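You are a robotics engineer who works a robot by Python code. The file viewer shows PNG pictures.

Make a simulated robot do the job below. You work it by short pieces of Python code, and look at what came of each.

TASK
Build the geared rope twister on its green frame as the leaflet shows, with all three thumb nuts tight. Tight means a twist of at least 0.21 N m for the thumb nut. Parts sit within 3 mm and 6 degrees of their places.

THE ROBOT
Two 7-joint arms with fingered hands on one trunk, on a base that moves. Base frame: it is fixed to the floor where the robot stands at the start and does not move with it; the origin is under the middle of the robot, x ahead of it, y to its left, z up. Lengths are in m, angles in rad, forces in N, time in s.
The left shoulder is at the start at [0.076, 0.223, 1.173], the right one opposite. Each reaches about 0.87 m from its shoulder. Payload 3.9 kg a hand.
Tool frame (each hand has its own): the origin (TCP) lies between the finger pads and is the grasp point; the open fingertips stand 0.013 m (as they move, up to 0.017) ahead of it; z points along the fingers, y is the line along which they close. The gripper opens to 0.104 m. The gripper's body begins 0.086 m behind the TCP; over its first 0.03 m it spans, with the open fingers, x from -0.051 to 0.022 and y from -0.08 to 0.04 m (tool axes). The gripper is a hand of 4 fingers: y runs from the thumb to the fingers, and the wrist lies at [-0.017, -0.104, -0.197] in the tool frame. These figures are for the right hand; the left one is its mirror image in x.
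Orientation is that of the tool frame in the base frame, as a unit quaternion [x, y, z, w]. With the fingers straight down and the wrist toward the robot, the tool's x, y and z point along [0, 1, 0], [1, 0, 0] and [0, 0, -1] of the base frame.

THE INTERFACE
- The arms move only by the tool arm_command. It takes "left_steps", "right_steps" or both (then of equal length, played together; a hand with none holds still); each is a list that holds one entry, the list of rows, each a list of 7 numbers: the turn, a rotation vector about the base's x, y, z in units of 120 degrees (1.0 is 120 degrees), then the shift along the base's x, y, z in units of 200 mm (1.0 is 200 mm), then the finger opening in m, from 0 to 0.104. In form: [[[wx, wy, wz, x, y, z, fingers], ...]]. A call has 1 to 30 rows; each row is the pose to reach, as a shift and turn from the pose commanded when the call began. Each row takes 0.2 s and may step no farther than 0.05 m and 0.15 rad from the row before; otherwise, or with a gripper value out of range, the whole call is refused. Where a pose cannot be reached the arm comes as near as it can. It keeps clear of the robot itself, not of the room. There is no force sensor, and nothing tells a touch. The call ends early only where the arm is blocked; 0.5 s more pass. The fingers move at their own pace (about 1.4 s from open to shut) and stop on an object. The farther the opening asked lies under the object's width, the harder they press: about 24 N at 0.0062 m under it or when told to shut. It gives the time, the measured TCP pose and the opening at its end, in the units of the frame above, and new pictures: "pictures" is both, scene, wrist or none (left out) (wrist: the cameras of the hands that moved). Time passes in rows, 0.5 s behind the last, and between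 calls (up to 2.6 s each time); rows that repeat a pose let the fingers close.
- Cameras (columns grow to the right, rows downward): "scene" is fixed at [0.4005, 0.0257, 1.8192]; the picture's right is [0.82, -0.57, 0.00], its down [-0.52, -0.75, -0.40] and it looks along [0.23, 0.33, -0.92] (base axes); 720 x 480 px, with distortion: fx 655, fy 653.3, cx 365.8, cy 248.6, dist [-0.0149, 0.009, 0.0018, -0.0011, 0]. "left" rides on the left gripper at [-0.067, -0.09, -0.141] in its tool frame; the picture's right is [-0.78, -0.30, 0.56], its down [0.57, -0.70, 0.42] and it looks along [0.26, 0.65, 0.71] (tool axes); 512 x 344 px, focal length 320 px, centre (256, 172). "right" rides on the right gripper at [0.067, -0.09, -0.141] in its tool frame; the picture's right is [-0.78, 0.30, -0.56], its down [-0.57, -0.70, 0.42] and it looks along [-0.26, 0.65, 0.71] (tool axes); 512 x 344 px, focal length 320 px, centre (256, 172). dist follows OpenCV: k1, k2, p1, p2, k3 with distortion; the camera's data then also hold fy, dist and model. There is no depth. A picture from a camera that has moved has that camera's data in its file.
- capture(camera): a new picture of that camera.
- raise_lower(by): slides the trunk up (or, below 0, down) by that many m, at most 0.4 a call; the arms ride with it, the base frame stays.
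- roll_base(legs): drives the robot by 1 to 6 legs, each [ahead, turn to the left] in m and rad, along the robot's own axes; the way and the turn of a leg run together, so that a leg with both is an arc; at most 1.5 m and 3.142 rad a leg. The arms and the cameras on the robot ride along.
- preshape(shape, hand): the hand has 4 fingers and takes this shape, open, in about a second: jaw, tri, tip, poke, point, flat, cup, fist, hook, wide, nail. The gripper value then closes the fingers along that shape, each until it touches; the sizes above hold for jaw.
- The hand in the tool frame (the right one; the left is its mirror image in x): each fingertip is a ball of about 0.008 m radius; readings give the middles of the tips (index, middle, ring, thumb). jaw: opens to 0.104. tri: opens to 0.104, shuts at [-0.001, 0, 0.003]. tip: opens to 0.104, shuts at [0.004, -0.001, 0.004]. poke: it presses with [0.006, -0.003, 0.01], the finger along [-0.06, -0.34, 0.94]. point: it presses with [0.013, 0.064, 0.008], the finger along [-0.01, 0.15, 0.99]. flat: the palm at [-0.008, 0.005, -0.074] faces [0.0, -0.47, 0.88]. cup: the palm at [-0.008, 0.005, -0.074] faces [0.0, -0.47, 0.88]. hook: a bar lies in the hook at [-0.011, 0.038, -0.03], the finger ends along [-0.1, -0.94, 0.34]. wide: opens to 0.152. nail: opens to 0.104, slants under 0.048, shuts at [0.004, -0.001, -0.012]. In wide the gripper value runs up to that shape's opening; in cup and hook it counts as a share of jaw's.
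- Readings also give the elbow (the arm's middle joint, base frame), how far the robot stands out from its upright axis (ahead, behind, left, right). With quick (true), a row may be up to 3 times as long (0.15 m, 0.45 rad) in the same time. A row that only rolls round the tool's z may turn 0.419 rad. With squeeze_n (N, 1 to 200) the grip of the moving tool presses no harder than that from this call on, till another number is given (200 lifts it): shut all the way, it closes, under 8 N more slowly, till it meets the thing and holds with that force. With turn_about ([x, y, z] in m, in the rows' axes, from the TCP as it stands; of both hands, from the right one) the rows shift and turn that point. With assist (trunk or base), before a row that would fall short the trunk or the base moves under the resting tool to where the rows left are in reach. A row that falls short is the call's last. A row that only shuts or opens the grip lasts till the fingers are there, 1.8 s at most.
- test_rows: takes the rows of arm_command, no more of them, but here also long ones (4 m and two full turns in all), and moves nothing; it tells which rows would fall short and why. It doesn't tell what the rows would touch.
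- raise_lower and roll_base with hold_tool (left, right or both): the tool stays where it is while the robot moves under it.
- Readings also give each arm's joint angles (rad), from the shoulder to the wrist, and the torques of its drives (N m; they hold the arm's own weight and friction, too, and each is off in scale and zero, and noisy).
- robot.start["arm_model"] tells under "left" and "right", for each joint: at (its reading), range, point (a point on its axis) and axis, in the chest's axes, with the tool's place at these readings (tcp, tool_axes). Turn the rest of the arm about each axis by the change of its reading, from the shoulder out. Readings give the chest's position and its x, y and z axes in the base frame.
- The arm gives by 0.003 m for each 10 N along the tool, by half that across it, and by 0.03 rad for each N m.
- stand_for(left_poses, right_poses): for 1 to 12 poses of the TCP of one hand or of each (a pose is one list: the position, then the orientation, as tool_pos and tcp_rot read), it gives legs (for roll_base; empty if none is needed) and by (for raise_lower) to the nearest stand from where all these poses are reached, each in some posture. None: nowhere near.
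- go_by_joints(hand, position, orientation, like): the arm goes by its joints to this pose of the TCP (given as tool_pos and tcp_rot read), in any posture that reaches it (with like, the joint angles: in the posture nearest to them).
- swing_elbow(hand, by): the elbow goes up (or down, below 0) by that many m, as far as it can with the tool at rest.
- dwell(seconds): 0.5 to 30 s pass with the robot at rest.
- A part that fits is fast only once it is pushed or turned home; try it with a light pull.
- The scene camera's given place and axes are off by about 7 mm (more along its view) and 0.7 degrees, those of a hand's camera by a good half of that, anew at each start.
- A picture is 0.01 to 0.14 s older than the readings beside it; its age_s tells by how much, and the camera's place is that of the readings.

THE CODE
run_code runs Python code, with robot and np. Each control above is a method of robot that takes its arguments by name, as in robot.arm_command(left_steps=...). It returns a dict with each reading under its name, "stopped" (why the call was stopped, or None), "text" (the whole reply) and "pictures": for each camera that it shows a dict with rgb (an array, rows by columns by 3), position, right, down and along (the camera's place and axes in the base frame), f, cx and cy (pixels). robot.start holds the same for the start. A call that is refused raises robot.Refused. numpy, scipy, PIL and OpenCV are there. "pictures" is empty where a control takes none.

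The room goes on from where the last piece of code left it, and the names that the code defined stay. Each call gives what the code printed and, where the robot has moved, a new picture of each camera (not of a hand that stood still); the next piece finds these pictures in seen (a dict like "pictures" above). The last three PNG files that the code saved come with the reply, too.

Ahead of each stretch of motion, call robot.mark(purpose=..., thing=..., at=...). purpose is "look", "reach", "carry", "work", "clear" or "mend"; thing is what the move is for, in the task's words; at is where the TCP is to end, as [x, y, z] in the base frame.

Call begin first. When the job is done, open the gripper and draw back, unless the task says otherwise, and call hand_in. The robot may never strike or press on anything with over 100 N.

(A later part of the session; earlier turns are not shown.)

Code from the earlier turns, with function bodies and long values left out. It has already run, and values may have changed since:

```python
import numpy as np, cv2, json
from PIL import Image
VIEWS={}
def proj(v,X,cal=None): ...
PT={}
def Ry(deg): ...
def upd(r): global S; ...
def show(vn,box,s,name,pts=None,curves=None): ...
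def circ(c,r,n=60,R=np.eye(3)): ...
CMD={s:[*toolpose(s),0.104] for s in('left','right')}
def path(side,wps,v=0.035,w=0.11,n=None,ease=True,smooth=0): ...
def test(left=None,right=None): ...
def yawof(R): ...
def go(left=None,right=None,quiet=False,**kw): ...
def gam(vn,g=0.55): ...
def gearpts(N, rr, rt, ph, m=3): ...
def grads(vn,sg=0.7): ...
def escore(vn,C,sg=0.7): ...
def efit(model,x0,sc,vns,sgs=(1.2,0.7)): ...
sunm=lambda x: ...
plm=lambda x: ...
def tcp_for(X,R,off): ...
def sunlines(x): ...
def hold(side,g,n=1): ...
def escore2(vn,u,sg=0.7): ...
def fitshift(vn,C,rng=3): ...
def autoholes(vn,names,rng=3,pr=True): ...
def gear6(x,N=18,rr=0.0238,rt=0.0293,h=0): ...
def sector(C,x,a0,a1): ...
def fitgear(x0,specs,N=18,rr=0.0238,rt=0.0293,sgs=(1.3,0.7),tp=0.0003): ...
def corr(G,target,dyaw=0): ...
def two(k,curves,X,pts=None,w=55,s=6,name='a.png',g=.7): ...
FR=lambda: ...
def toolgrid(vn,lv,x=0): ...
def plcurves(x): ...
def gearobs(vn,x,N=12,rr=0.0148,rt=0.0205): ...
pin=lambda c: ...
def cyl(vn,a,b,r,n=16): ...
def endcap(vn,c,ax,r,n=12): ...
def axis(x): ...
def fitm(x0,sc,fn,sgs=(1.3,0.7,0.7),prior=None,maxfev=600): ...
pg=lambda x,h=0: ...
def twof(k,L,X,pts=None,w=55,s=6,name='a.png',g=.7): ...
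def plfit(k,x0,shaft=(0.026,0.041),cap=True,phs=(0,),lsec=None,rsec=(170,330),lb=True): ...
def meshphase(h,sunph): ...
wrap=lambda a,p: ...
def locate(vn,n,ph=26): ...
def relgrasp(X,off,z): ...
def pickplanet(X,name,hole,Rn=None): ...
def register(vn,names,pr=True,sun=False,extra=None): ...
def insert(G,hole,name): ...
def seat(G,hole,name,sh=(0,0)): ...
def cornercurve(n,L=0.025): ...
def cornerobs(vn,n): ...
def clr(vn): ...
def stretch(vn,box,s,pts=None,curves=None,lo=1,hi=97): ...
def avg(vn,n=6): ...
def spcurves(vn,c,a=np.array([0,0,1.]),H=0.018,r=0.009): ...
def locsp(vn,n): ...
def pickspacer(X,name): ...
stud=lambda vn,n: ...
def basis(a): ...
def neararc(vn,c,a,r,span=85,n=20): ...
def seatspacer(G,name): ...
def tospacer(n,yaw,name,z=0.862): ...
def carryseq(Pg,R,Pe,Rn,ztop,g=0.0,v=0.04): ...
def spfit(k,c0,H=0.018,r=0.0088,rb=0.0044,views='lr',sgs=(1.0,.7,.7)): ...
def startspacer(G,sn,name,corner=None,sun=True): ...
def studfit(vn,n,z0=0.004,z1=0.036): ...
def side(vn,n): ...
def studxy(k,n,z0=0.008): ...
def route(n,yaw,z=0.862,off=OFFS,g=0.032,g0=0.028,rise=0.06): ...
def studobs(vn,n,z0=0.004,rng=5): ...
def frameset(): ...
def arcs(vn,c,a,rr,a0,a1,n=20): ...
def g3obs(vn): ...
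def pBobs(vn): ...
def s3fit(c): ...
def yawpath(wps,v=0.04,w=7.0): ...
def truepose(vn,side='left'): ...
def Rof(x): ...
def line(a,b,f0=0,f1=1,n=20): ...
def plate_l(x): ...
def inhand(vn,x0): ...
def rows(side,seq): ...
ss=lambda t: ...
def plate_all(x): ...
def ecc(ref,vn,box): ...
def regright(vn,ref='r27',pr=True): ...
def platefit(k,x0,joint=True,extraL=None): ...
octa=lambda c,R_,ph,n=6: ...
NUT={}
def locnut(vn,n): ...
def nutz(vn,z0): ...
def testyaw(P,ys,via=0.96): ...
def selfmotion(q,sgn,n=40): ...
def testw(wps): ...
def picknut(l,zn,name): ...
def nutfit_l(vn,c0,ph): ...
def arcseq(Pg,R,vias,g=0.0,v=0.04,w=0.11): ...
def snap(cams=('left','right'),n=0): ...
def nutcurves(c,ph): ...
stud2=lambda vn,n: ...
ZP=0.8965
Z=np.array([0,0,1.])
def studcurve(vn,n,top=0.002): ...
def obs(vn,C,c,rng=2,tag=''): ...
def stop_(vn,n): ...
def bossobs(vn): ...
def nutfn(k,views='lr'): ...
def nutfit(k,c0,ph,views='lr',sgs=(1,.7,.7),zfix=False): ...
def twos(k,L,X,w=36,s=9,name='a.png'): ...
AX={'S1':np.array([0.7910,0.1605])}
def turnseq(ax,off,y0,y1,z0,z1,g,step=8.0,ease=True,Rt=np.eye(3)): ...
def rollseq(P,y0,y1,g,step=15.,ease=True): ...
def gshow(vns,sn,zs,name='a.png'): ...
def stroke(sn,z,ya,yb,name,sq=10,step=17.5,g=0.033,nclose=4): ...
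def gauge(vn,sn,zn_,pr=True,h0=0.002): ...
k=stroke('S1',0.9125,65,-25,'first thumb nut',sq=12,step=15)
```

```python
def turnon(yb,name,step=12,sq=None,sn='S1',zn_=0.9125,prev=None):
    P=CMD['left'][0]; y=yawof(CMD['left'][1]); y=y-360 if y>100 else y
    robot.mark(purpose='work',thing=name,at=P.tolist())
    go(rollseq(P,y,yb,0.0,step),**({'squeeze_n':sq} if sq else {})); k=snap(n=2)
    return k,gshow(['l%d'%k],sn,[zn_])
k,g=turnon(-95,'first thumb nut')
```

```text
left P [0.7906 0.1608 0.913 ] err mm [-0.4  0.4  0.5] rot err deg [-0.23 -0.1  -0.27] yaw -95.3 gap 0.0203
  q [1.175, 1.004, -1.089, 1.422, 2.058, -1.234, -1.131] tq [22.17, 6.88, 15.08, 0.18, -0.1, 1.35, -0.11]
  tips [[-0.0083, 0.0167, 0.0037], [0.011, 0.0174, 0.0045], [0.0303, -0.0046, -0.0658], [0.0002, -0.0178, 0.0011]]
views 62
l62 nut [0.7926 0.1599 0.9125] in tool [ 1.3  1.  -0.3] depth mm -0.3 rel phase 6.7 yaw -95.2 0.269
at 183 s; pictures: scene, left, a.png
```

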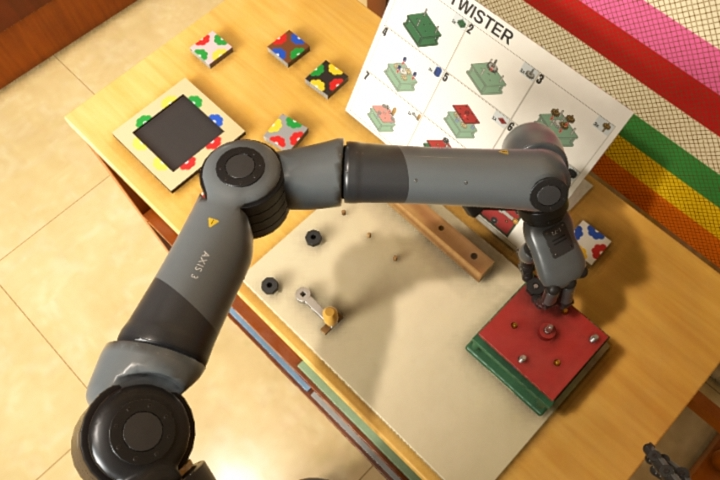

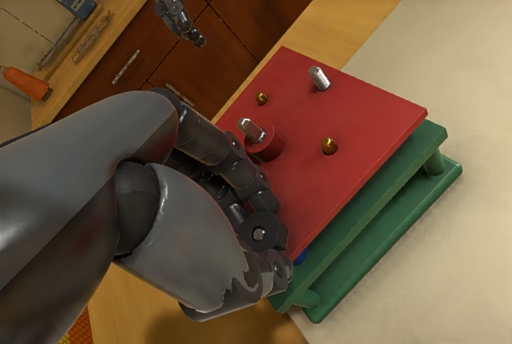

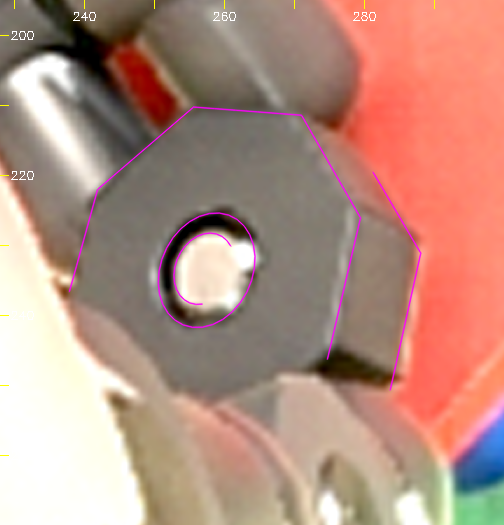

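```python
import inspect
print(CMD['left'][0], yawof(CMD['left'][1]), CMD['left'][2])
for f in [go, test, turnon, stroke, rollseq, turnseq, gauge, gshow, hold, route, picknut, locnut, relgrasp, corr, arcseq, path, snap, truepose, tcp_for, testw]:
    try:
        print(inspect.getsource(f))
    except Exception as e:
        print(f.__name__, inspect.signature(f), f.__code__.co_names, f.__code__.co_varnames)
print(PT, AX, NUT)
```

```text
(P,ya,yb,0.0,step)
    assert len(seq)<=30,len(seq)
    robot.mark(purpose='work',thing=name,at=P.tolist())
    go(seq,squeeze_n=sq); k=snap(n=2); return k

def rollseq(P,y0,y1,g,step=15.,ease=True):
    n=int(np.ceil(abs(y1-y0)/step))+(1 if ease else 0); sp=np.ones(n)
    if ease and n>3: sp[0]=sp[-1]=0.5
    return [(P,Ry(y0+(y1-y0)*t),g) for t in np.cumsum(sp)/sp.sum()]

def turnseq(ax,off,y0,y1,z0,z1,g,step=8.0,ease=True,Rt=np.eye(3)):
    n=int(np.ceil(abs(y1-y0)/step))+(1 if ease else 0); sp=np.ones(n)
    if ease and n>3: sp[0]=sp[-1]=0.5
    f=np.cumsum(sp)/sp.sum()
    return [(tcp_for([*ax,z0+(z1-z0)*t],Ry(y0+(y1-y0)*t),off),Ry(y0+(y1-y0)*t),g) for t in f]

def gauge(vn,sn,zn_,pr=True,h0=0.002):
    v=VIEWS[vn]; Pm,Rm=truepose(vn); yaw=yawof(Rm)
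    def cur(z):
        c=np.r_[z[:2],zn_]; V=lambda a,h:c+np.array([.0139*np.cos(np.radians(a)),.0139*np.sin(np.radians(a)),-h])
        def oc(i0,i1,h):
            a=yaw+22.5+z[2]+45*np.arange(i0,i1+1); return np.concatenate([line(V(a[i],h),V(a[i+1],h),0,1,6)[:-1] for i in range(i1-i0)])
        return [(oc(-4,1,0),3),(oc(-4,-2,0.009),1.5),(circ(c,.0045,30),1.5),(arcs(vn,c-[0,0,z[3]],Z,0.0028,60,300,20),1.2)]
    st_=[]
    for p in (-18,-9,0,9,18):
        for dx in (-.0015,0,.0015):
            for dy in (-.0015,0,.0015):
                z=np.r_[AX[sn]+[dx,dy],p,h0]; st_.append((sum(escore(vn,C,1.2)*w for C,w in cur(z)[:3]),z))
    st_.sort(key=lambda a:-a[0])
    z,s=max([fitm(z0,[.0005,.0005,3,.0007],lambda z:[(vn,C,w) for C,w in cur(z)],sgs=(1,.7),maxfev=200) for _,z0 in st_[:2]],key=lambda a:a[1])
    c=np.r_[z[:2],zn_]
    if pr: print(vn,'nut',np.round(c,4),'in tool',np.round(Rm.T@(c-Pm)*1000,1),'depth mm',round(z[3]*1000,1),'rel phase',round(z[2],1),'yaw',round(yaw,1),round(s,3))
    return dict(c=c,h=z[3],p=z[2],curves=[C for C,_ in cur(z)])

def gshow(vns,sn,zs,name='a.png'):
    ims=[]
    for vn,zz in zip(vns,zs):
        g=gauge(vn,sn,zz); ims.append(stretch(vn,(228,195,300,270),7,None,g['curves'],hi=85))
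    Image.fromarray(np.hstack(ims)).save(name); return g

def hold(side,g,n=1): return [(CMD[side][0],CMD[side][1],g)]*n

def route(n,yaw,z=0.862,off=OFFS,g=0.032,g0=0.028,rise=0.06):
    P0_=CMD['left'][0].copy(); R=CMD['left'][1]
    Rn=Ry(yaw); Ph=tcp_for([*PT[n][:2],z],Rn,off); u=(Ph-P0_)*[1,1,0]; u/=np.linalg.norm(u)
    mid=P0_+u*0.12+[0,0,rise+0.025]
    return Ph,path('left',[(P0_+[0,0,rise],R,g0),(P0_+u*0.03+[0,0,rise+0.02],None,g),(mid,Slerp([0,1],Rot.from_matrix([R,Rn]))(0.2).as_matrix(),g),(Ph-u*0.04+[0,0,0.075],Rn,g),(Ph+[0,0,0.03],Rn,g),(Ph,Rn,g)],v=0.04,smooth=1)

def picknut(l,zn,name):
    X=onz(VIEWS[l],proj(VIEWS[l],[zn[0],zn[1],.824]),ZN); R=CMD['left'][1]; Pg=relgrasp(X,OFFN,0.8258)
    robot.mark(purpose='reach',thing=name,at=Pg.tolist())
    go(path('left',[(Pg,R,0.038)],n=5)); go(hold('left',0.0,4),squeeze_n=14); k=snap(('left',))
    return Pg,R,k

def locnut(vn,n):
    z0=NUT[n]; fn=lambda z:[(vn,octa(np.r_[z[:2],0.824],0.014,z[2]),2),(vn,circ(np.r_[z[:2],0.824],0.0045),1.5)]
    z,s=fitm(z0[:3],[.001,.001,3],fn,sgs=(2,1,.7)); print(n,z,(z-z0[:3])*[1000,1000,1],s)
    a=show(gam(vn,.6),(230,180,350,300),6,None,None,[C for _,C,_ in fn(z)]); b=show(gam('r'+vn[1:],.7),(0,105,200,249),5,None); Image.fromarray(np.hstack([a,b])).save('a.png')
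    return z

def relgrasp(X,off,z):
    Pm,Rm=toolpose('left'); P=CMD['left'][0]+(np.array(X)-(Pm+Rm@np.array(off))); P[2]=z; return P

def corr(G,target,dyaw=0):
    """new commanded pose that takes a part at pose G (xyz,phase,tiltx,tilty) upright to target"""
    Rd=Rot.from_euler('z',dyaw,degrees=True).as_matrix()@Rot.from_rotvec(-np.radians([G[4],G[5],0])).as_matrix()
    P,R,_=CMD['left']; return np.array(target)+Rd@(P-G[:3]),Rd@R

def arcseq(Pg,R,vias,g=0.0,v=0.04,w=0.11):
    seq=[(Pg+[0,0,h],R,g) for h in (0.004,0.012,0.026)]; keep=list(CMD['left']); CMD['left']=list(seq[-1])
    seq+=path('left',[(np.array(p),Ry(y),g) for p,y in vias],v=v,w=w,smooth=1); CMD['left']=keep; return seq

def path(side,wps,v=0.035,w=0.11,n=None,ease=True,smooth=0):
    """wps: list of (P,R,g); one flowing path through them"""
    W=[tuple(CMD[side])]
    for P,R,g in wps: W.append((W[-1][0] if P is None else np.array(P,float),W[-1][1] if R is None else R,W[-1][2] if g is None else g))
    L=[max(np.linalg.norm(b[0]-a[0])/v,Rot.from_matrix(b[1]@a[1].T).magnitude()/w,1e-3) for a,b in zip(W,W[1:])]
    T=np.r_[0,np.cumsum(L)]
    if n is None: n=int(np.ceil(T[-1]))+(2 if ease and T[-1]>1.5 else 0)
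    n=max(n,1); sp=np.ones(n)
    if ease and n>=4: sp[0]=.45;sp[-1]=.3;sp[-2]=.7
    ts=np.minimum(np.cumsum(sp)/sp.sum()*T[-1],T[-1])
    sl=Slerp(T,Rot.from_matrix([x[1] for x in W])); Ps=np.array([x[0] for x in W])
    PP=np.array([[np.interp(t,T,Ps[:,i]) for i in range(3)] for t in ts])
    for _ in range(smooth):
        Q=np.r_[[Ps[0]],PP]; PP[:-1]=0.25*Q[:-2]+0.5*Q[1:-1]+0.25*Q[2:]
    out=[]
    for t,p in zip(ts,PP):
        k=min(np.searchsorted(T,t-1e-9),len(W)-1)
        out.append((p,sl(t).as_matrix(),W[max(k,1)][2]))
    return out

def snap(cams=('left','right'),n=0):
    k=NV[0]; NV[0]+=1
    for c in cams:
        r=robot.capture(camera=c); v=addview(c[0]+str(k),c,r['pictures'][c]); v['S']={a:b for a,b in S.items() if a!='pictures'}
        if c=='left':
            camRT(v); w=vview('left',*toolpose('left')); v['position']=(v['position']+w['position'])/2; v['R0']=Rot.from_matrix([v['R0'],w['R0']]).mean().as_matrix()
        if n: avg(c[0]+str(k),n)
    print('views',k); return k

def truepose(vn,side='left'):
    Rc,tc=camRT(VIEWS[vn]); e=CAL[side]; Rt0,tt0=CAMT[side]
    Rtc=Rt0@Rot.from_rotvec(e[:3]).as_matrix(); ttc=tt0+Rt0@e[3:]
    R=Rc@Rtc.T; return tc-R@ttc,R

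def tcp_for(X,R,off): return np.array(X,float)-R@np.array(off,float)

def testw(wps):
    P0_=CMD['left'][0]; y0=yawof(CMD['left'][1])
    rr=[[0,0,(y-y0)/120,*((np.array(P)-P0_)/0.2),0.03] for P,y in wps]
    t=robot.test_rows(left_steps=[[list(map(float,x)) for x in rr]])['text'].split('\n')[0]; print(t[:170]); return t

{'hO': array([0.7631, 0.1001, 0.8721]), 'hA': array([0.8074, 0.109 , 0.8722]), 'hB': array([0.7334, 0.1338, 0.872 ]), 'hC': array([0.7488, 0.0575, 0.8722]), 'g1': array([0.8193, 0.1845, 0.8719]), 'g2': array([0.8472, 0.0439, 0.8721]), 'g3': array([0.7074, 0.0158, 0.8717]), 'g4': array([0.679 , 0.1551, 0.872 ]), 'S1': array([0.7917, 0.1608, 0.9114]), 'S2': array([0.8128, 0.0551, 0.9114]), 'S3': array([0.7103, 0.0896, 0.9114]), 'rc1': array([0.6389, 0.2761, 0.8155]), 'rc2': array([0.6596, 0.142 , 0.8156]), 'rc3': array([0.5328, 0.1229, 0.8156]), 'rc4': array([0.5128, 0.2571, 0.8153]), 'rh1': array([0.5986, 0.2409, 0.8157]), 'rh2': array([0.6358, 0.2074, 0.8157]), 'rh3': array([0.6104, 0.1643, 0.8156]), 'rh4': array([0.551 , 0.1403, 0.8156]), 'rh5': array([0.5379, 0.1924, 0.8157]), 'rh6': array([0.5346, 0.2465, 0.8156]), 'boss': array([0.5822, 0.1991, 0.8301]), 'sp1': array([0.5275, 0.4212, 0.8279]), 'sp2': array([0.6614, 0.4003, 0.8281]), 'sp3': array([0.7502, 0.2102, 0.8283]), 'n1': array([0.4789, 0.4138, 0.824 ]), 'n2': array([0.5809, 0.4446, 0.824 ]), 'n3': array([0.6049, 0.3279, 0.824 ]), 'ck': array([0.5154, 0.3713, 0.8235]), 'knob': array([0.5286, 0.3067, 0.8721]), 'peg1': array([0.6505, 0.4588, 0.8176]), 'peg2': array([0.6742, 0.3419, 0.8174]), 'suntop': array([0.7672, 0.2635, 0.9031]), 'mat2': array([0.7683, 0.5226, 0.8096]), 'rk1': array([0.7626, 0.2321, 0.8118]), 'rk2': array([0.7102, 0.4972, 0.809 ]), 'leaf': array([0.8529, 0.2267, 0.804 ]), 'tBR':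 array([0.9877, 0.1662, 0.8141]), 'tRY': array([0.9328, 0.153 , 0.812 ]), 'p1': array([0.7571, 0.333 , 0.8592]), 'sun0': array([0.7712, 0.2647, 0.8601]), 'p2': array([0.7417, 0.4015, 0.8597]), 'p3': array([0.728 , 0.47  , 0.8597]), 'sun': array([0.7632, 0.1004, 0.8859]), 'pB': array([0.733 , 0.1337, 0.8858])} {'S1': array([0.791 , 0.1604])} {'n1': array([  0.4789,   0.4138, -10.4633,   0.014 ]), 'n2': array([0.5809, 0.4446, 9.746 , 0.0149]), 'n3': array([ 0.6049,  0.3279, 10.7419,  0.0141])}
at 183 s; pictures: none, as the robot has not moved
```

```python
print(CMD['left'][0], yawof(CMD['left'][1]), CMD['left'][2])
print(S['text'] if 'text' in S else S.keys())
```

```text
[0.791  0.1604 0.9125] -95.0 0.0
time: 183.2
left_tool_pos: [0.7906, 0.1608, 0.913]
left_tcp_rot: [0.999, -0.046, 0.001, 0.002]
left_finger_gap: 0.0203
left_shape: tri
left_fingertips: [[-0.0083, 0.0167, 0.0037], [0.011, 0.0174, 0.0045], [0.0303, -0.0046, -0.0658], [0.0002, -0.0178, 0.0011]]
left_joint angles: [1.175, 1.004, -1.089, 1.422, 2.058, -1.234, -1.131]
left_joint torques: [22.17, 6.88, 15.08, 0.18, -0.1, 1.35, -0.11]
left_elbow: [0.4965, 0.4036, 1.1502]
right_tool_pos: [0.7056, -0.113, 0.9137]
right_tcp_rot: [0.608, 0.656, 0.292, -0.339]
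right_finger_gap: 0.1037
right_shape: jaw
right_fingertips: [[0.0119, 0.0591, 0.0027], [-0.0107, 0.0596, 0.0034], [-0.0343, 0.0605, -0.001], [-0.0002, -0.0601, 0.0011]]
right_joint angles: [0.365, 1.25, -0.723, 1.827, -1.126, 0.408, -2.923]
right_joint torques: [10.92, 6.44, 10.45, 5.39, 0.9, -0.49, -0.11]
right_elbow: [0.3432, -0.4844, 1.0745]
left joints allow a turn about the tool's z of: [2.094, -3.665]
trunk travel left (down, up): [-0.625, 0.315]
robot x, y, heading: [0.1793, -0.0012, 0.004]
stands out: [0.683, 0.235, 0.471, 0.557]
chest position: [0.18, 0.0007, 1.1647]
chest axes: [[1.0, -0.0009, 0.0], [0.0009, 1.0, -0.0001], [0.0, 0.0001, 1.0]]
at 183 s; pictures: none, as the robot has not moved
```

```python
k,g=turnon(-150,'thumb nut 1',step=11,sq=16)
print(S['left_joint torques'],S['left_joint angles'])
```

```text
left P [0.7913 0.1623 0.9118] err mm [ 0.3  1.9 -0.7] rot err deg [-0.06 -0.1  -0.  ] yaw -150.0 gap 0.0197
  q [1.34, 0.59, -1.112, 0.841, 1.976, -1.888, -2.037] tq [23.51, 4.88, 10.33, 1.24, 0.39, 0.3, -0.15]
  tips [[-0.0083, 0.0167, 0.0037], [0.011, 0.0174, 0.0045], [0.0303, -0.0046, -0.0658], [0.0007, -0.0186, 0.0016]]
views 63
l63 nut [0.7912 0.1607 0.9125] in tool [ 1.3  1.3 -0.3] depth mm -0.4 rel phase 15.1 yaw -150.0 0.27
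[23.51, 4.88, 10.33, 1.24, 0.39, 0.3, -0.15] [1.34, 0.59, -1.112, 0.841, 1.976, -1.888, -2.037]
at 185 s; pictures: scene, left, a.png
```

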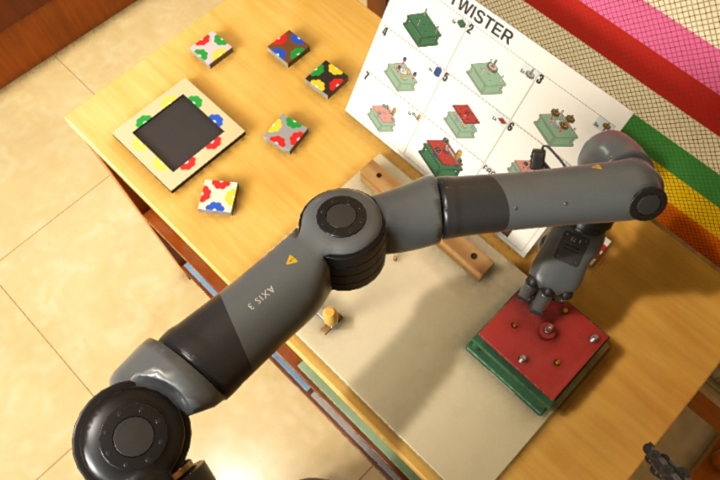

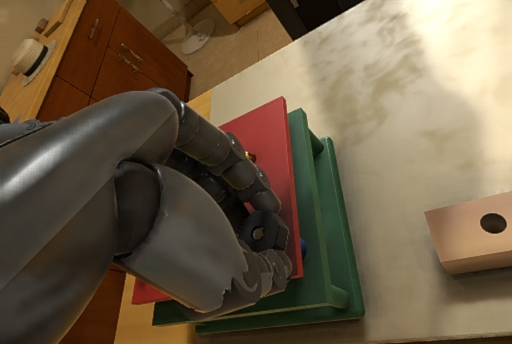

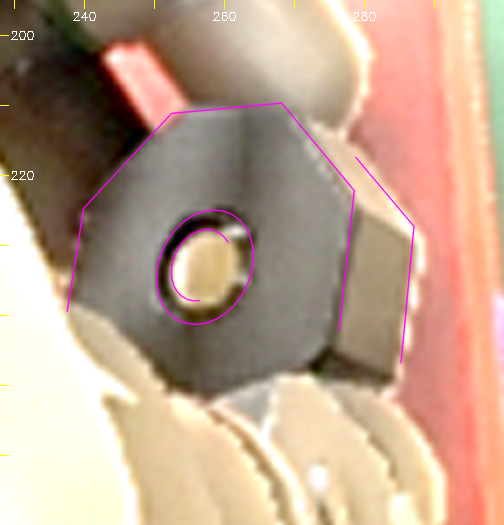

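```python
k=stroke('S1',0.912,0,-70,'thumb nut 1',sq=18,step=12); g=gshow(['l%d'%k],'S1',[0.912])
```

```text
left P [0.7913 0.1606 0.9124] err mm [0.3 0.2 0.4] rot err deg [-0.23 -0.04 -0.08] yaw -70.1 gap 0.0167
  q [1.077, 1.131, -1.079, 1.681, 1.82, -0.941, -0.59] tq [19.24, 7.68, 14.21, 0.26, -0.55, 1.0, -0.03]
  tips [[-0.0083, 0.0167, 0.0037], [0.0113, 0.0144, 0.0039], [0.0298, -0.0041, -0.063], [-0.0003, -0.0194, 0.0029]]
views 64
l64 nut [0.7918 0.1609 0.912 ] in tool [ 0.6 -0.3  0.6] depth mm -0.7 rel phase -2.4 yaw -70.0 0.277
at 191 s; pictures: scene, left, a.png
```

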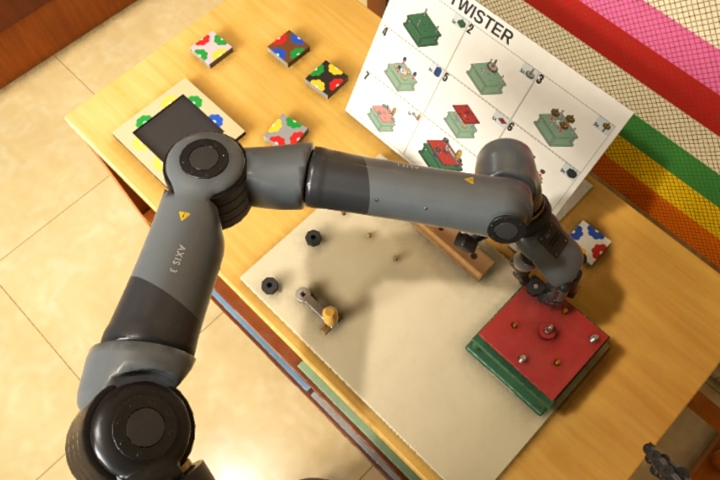

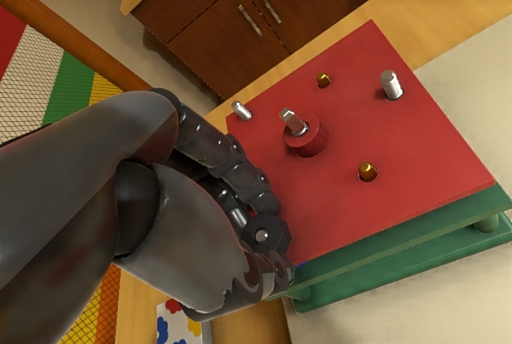

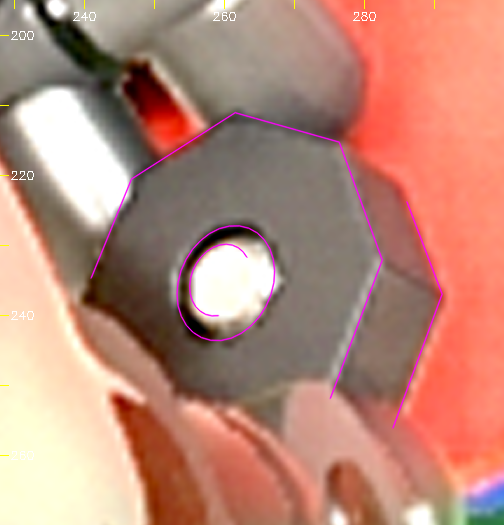

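```python
k,g=turnon(-140,'thumb nut 1',step=12,zn_=0.9115)
```

```text
left P [0.7902 0.1597 0.9125] err mm [-0.8 -0.7  0.5] rot err deg [-0.26 -0.01 -0.05] yaw -140.1 gap 0.0168
  q [1.271, 0.642, -1.026, 0.934, 1.962, -1.813, -1.864] tq [22.68, 6.41, 9.02, 1.02, -0.14, -0.4, -0.02]
  tips [[-0.0075, 0.0156, 0.0033], [0.0113, 0.0144, 0.0039], [0.0298, -0.0041, -0.063], [0.0, -0.0188, 0.0028]]
views 65
l65 nut [0.791  0.1587 0.9115] in tool [ 0.8 -0.1  0.7] depth mm -0.6 rel phase -3.8 yaw -140.1 0.283
at 193 s; pictures: scene, left, a.png
```

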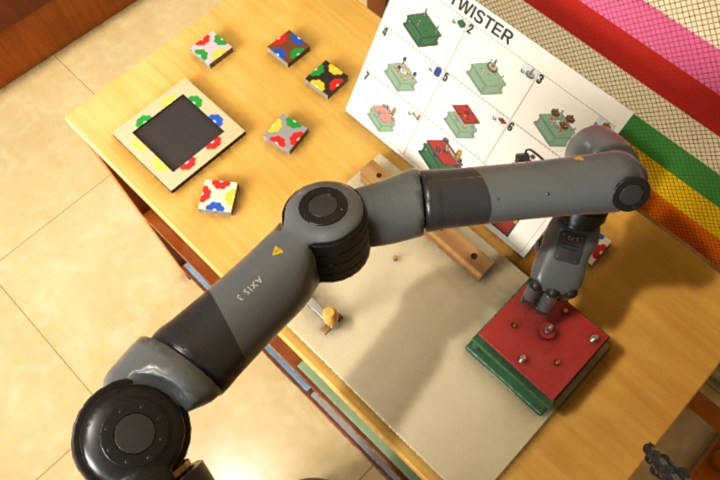

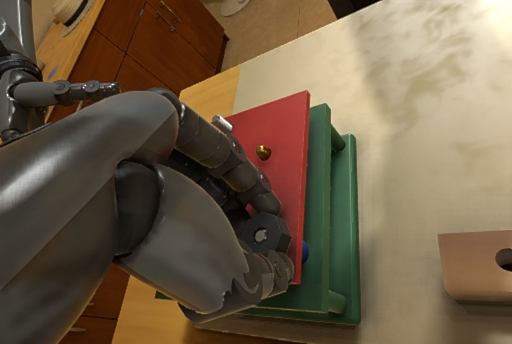

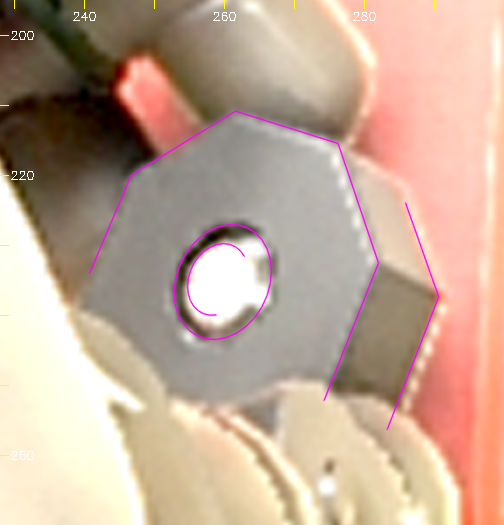

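```python
v=VIEWS['r65']; p=proj(v,PT['S1']); print(p)
p=np.array(p).ravel()
box=(int(p[0])-30,int(p[1])-25,int(p[0])+30,int(p[1])+25)
ims=[stretch(vn,box,10,None,None,hi=95) for vn in ('r62','r65')]
Image.fromarray(np.hstack(ims)).save('a.png')
Image.fromarray(VIEWS['r65']['rgb'].astype(np.uint8)).resize((1024,688)).save('b.png')
```

```text
[ 68.9924 137.2864]
at 193 s; pictures: a.png, b.png
```

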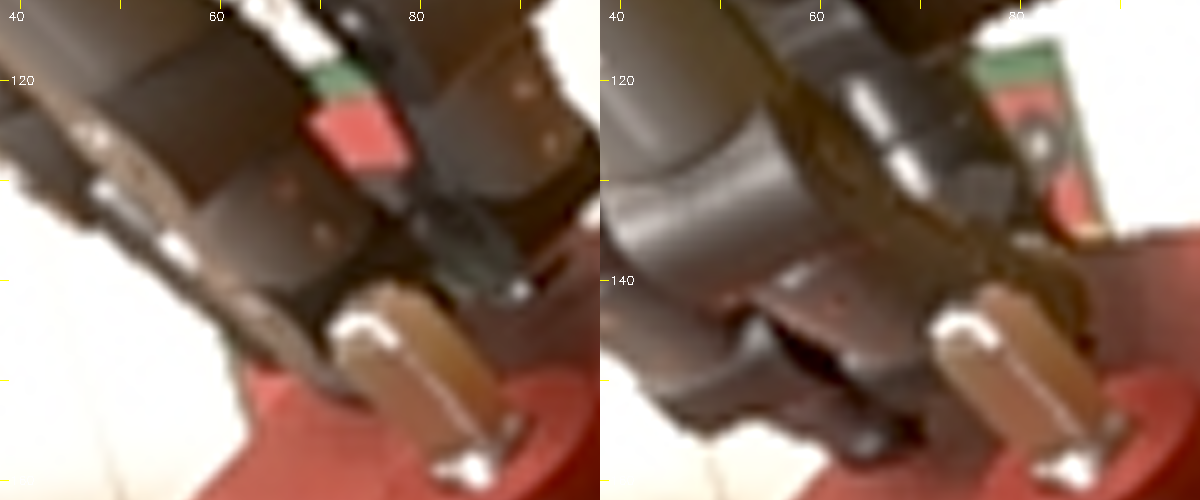

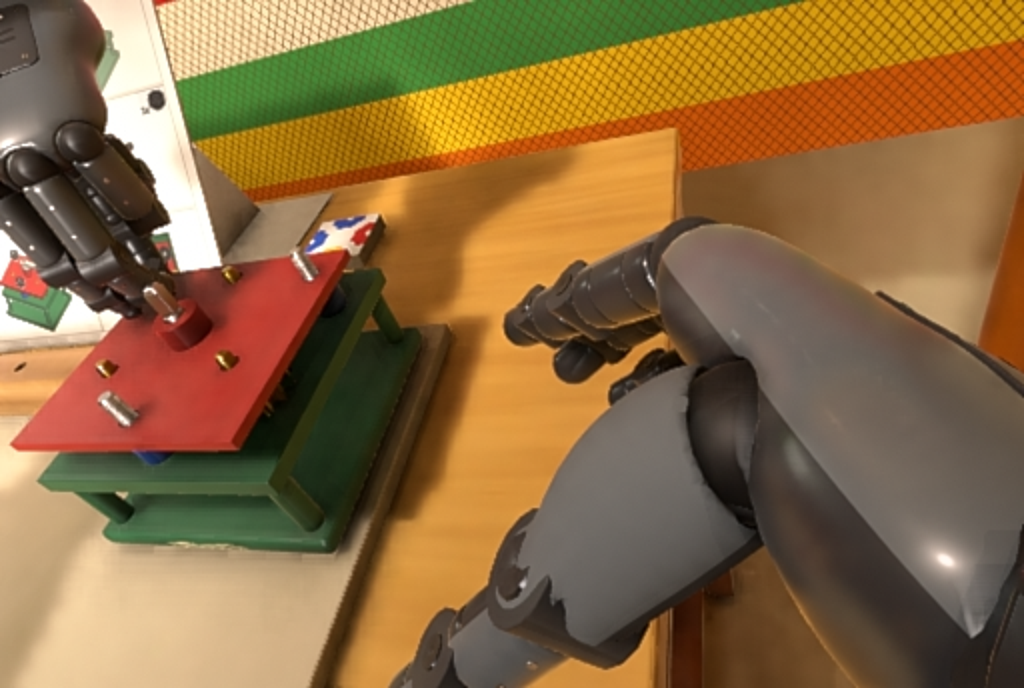

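```python
k=stroke('S1',0.912,36,-140,'thumb nut 1',sq=12,step=14); g=gshow(['l%d'%k],'S1',[0.9112])
```

```text
left P [0.7907 0.1609 0.9121] err mm [-0.3  0.5  0.1] rot err deg [ 0.06 -0.15 -0.05] yaw -140.1 gap 0.0199
  q [1.272, 0.644, -1.025, 0.934, 1.958, -1.815, -1.861] tq [23.11, 5.7, 10.1, 1.32, 0.06, 0.58, -0.16]
  tips [[-0.0078, 0.0173, 0.0031], [0.011, 0.0166, 0.0034], [0.0295, -0.0041, -0.0652], [0.0007, -0.0177, 0.0017]]
views 66
l66 nut [0.7908 0.1597 0.9112] in tool [0.7 1.3 0.7] depth mm 3.2 rel phase 2.5 yaw -140.0 0.25
at 200 s; pictures: scene, left, a.png
```

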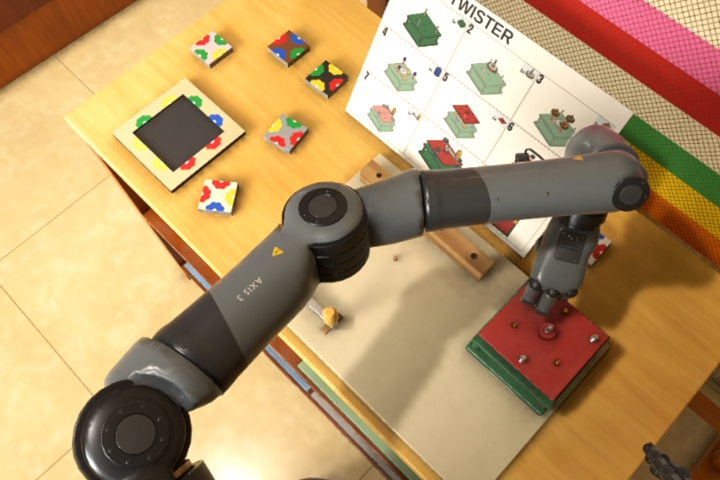

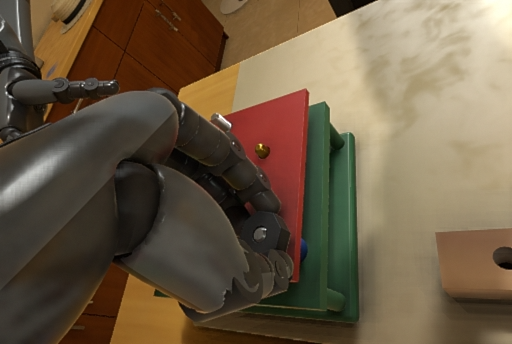

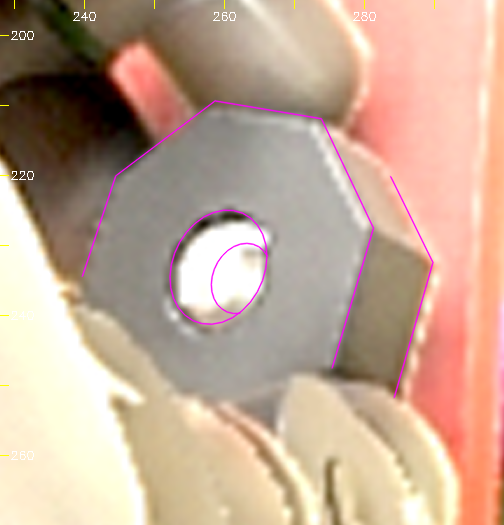

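```python
ims=[show(gam(vn,.6),(236,205,290,260),9,None) for vn in ('l63','l65','l66')]
Image.fromarray(np.hstack(ims)).save('a.png')
g=gauge('l66','S1',0.9105,h0=-0.0015)
```

```text
l66 nut [0.7912 0.1594 0.9105] in tool [1.2 1.2 1.4] depth mm -1.5 rel phase 2.8 yaw -140.0 0.279
at 200 s; pictures: a.png
```

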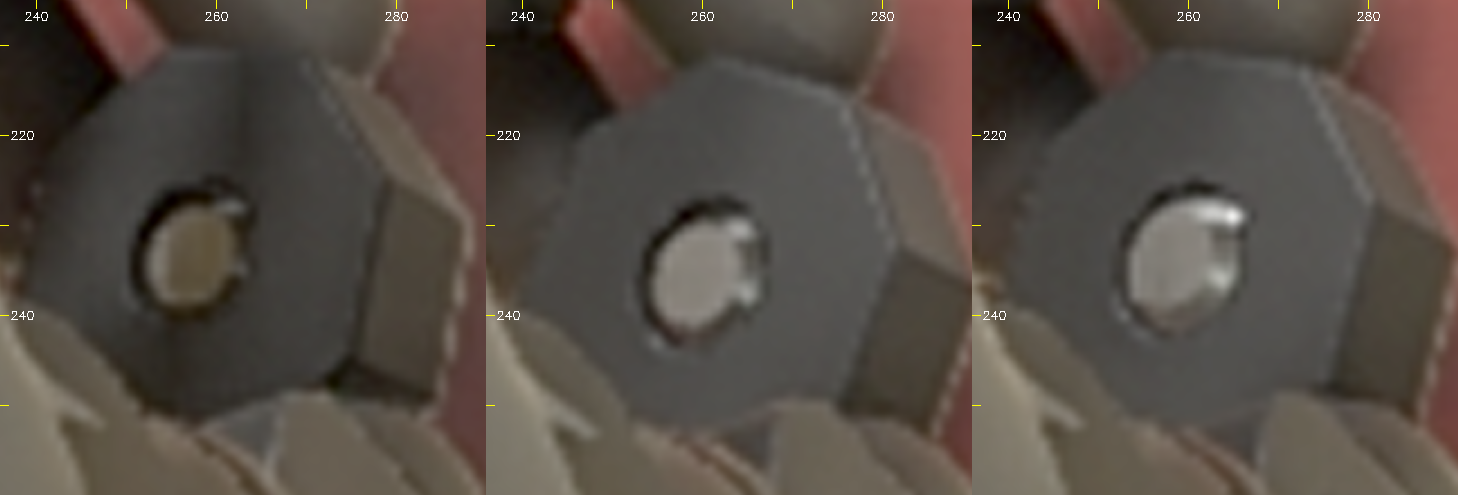

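```python
def gshow2(vn,sn,zn_,h0=-0.0015):
    g=gauge(vn,sn,zn_,h0=h0)
    Image.fromarray(np.hstack([show(gam(vn,.6),(228,195,300,270),7,None,None,g['curves']),show(gam(vn,.6),(228,195,300,270),7,None)])).save('a.png'); return g
k=stroke('S1',0.9118,-2,-82,'thumb nut 1',sq=16,step=11); g=gshow2('l%d'%k,'S1',0.9102)
```

```text
left P [0.7898 0.1601 0.9124] err mm [-1.2 -0.3  0.6] rot err deg [-0.34 -0.02 -0.32] yaw -82.3 gap 0.0176
  q [0.976, 1.0, -0.874, 1.555, 1.819, -1.175, -0.843] tq [20.02, 8.5, 13.83, 0.69, -0.59, 1.11, -0.14]
  tips [[-0.0077, 0.0161, 0.0034], [0.0111, 0.0146, 0.0041], [0.03, -0.0051, -0.0641], [0.0, -0.0194, 0.0022]]
views 67
l67 nut [0.7918 0.1604 0.9102] in tool [0.8 0.3 2.1] depth mm -1.6 rel phase 4.4 yaw -82.4 0.264
at 207 s; pictures: scene, left, a.png
```

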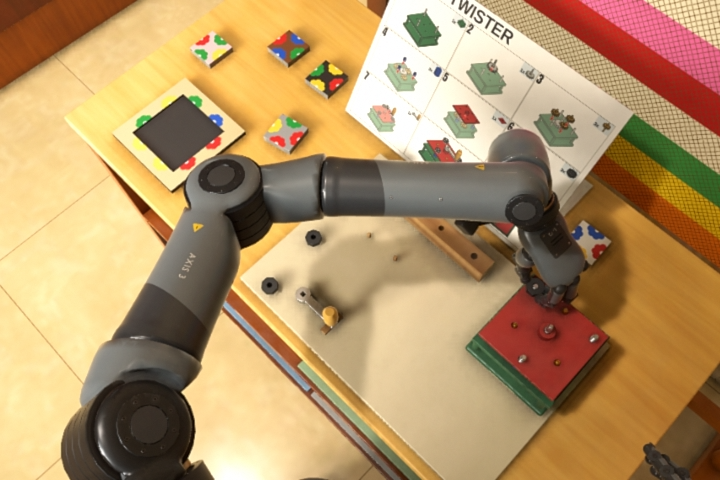

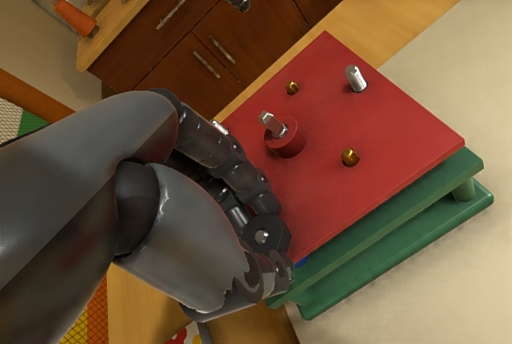

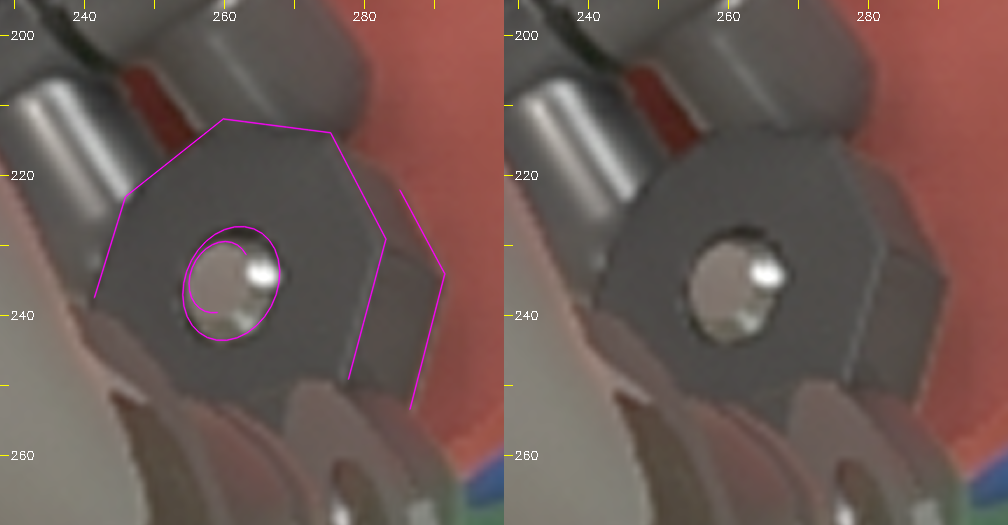

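```python
def turnon(yb,name,step=12,sq=None,sn='S1',zn_=0.910,h0=-0.0015):
    P=CMD['left'][0]; y=yawof(CMD['left'][1]); y=y-360 if y>100 else y
    robot.mark(purpose='work',thing=name,at=P.tolist())
    go(rollseq(P,y,yb,0.0,step),**({'squeeze_n':sq} if sq else {})); k=snap(n=2)
    return k,gshow2('l%d'%k,sn,zn_,h0)
k,g=turnon(-137,'thumb nut 1',step=10)
```

```text
left P [0.7901 0.1602 0.9121] err mm [-0.9 -0.2  0.3] rot err deg [-0.26 -0.01 -0.39] yaw -137.4 gap 0.0185
  q [1.21, 0.632, -0.904, 0.962, 1.871, -1.829, -1.801] tq [23.48, 6.41, 9.85, 1.72, -0.15, 0.43, -0.17]
  tips [[-0.0077, 0.0161, 0.0034], [0.0114, 0.0143, 0.0039], [0.0302, -0.0036, -0.0646], [-0.0009, -0.0197, 0.0021]]
views 68
l68 nut [0.7913 0.1603 0.91  ] in tool [0.4 0.2 1.7] depth mm -2.0 rel phase 6.9 yaw -137.4 0.269
at 208 s; pictures: scene, left, a.png
```

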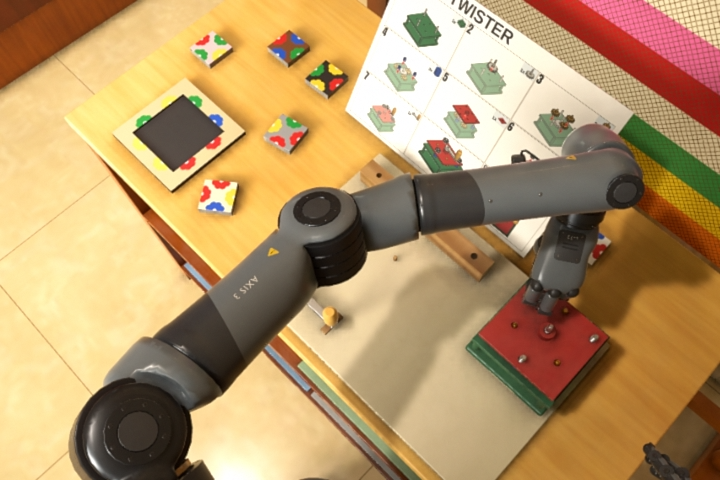

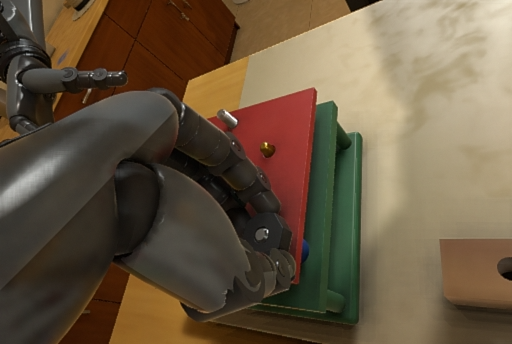

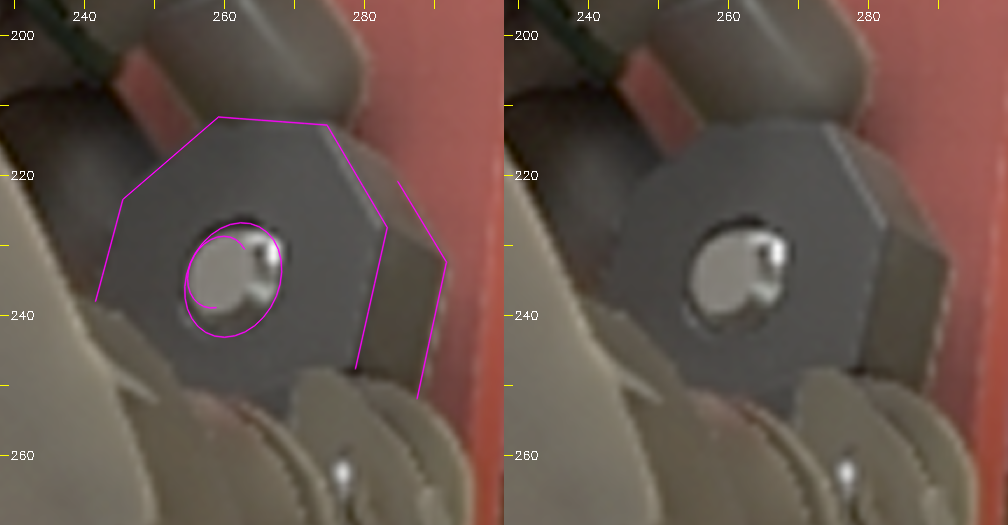

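```python
k=stroke('S1',0.9118,4.5,-56,'thumb nut 1',sq=20,step=10); g=gshow2('l%d'%k,'S1',0.9098,-0.002)
```

```text
left P [0.7923 0.1607 0.9115] err mm [ 1.3  0.3 -0.3] rot err deg [-0.25  0.04  0.44] yaw -55.6 gap 0.0184
  q [0.89, 1.115, -0.904, 1.801, 1.489, -0.934, -0.197] tq [17.78, 5.55, 13.15, 1.99, -0.32, 1.02, -0.15]
  tips [[-0.0079, 0.0172, 0.0042], [0.01, 0.0138, 0.0036], [0.0302, -0.0036, -0.0646], [-0.0033, -0.0183, 0.0015]]
views 69
l69 nut [0.7925 0.1601 0.9098] in tool [-0.2  1.   2.1] depth mm -2.4 rel phase 24.0 yaw -55.6 0.284
at 215 s; pictures: scene, left, a.png
```

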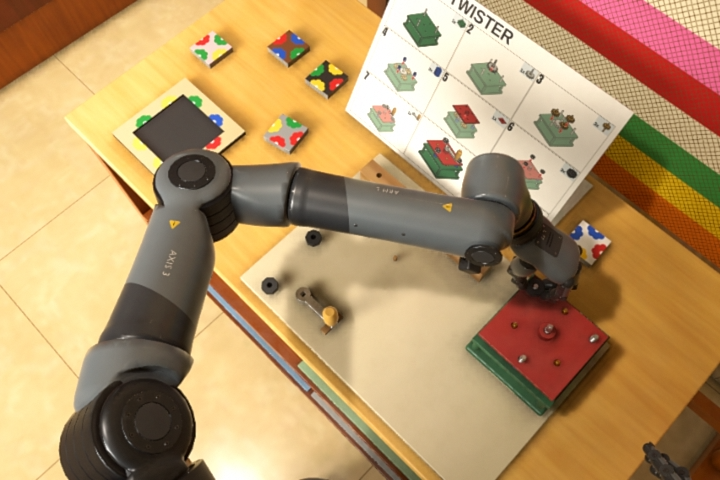

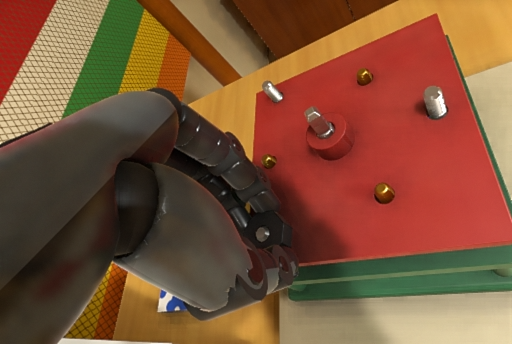

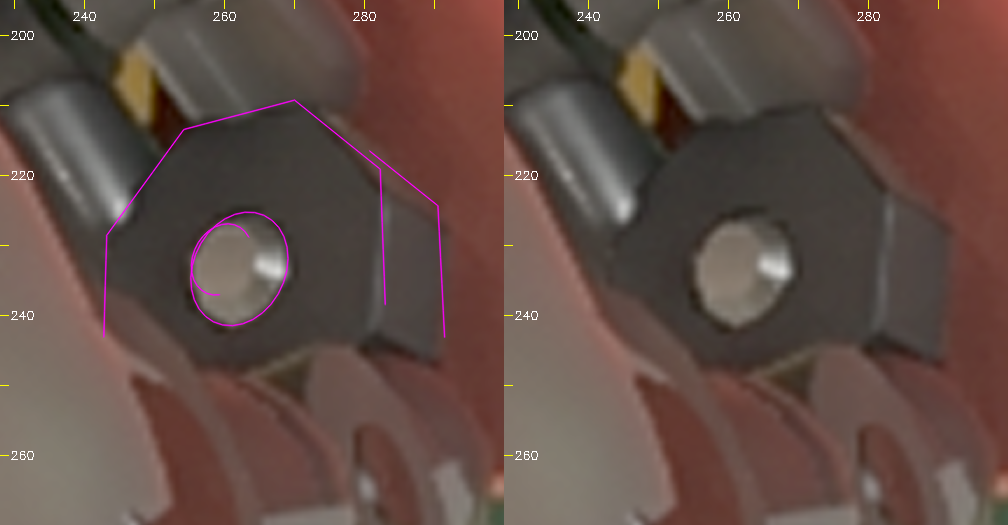

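```python
am=robot.start['arm_model']['left']
print(am)
r=robot.capture(camera='left'); print([k for k in r.keys()]); print(r['text'][:600])
```

```text
{'at': [0.28309, 1.09659, 0.44628, 2.18707, 1.18124, -1.85773, 0.43773], 'range': [[-1.15192, 2.96706], [-0.40143, 2.56563], [-2.56563, 2.56563], [0.03491, 2.51327], [-2.86234, 2.86234], [-2.00713, 2.00713], [-3.00197, 3.00197]], 'point': [[0.0698, 0.1534, 0.0001], [0.0755, 0.2227, 0.0009], [0.0925, 0.2991, -0.0364], [0.1552, 0.4813, -0.1052], [0.2305, 0.4606, -0.0234], [0.3727, 0.4221, 0.1658], [0.4058, 0.4221, 0.1219]], 'axis': [[0.0001, -0.9553, -0.2956], [0.9602, -0.0826, 0.2669], [-0.1953, -0.8815, 0.4299], [0.5946, -0.455, -0.6628], [-0.5235, 0.4065, -0.7488], [-0.3387, -0.9057, -0.2549], [-0.6016, 0.0001, 0.7988]], 'slides': [False, False, False, False, False, False, False], 'tcp': [0.4771, 0.4053, -0.0307], 'tool_axes': [[0.0001, 1.0, -0.0001], [1.0, -0.0001, -0.0002], [-0.0002, -0.0001, -1.0]]}
['stopped', 'text', 'taken', 'pictures']
taken
at 215 s; pictures: none, as the robot has not moved
```

```python
def phase(vn,sn,zn_,prs=np.arange(-22.5,22.5,1.5),pr=True):
    v=VIEWS[vn]; Pm,Rm=truepose(vn); yaw=yawof(Rm)
    def cur(z):
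        c=np.r_[z[:2],zn_]; V=lambda a,h:c+np.array([z[3]*np.cos(np.radians(a)),z[3]*np.sin(np.radians(a)),-h])
        out=[]
        a=yaw+22.5+z[2]+45*np.arange(-5,3)
        for i in range(len(a)-1):
            m=(a[i]+a[i+1])/2-yaw
            if -190<m<50: out.append((line(V(a[i],0),V(a[i+1],0),0.1,0.9,8),1))
            if -175<m<-75: out.append((line(V(a[i],.009),V(a[i+1],.009),0.1,0.9,8),.7))
        for ai in a:
            if -165<ai-yaw<-85: out.append((line(V(ai,0),V(ai,.009),.1,.9,6),.5))
        out.append((circ(c,.0045,30),1.5))
        return out
    res=[]
    for p in np.arange(-20,25,7.5):
        st_=[]
        for dx in (-.001,0,.001):
            for dy in (-.001,0,.001):
                z=np.r_[AX[sn]+[dx+.0004,dy],p,.0139]; c_=cur(z); st_.append((sum(escore(vn,C,1.0)*w for C,w in c_)/sum(w for _,w in c_),z))
        res.append(max(st_,key=lambda a:a[0]))
    res.sort(key=lambda a:-a[0])
    from scipy.optimize import minimize
    best=[]
    for _,z0 in res[:3]:
        sc=np.array([.0005,.0005,3,.0003]); 
        def f(u):
            c_=cur(z0+u*sc); return -sum(escore(vn,C,.8)*w for C,w in c_)/sum(w for _,w in c_)
        o=minimize(f,np.zeros(4),method='Nelder-Mead',options=dict(maxfev=200,initial_simplex=np.r_[np.zeros((1,4)),np.eye(4)]))
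        best.append((-o.fun,z0+o.x*sc))
    best.sort(key=lambda a:-a[0]); s,z=best[0]
    if pr: print(vn,'c',np.round(z[:2],4),'rel',round(z[2],1),'abs',round((yaw+z[2])%45,1),'r',round(z[3]*1000,1),'s',round(s,3),[ (round(b[1][2],1),round(b[0],3)) for b in best[1:]])
    return dict(p=z[2],a=yaw+z[2],curves=[C for C,_ in cur(z)])
ims=[]
for vn in ('l68','l69'):
    g=phase(vn,'S1',0.9098); ims.append(show(gam(vn,.55),(228,195,300,270),7,None,None,g['curves']))
Image.fromarray(np.hstack(ims)).save('a.png')
A=VIEWS['r62']['rgb'].astype(float); B=VIEWS['r69']['rgb'].astype(float)
Image.fromarray(np.clip(128+2*(B-A),0,255).astype(np.uint8)[100:300,:260]).resize((1040,800)).save('b.png')
```

```text
l68 c [0.7907 0.1602] rel 5.3 abs 3.0 r 13.7 s 0.214 [(np.float64(6.7), np.float64(0.213)), (np.float64(-10.5), np.float64(0.192))]
l69 c [0.7928 0.16  ] rel 17.0 abs 6.4 r 13.8 s 0.233 [(np.float64(-21.8), np.float64(0.225)), (np.float64(-10.0), np.float64(0.224))]
at 215 s; pictures: a.png, b.png
```

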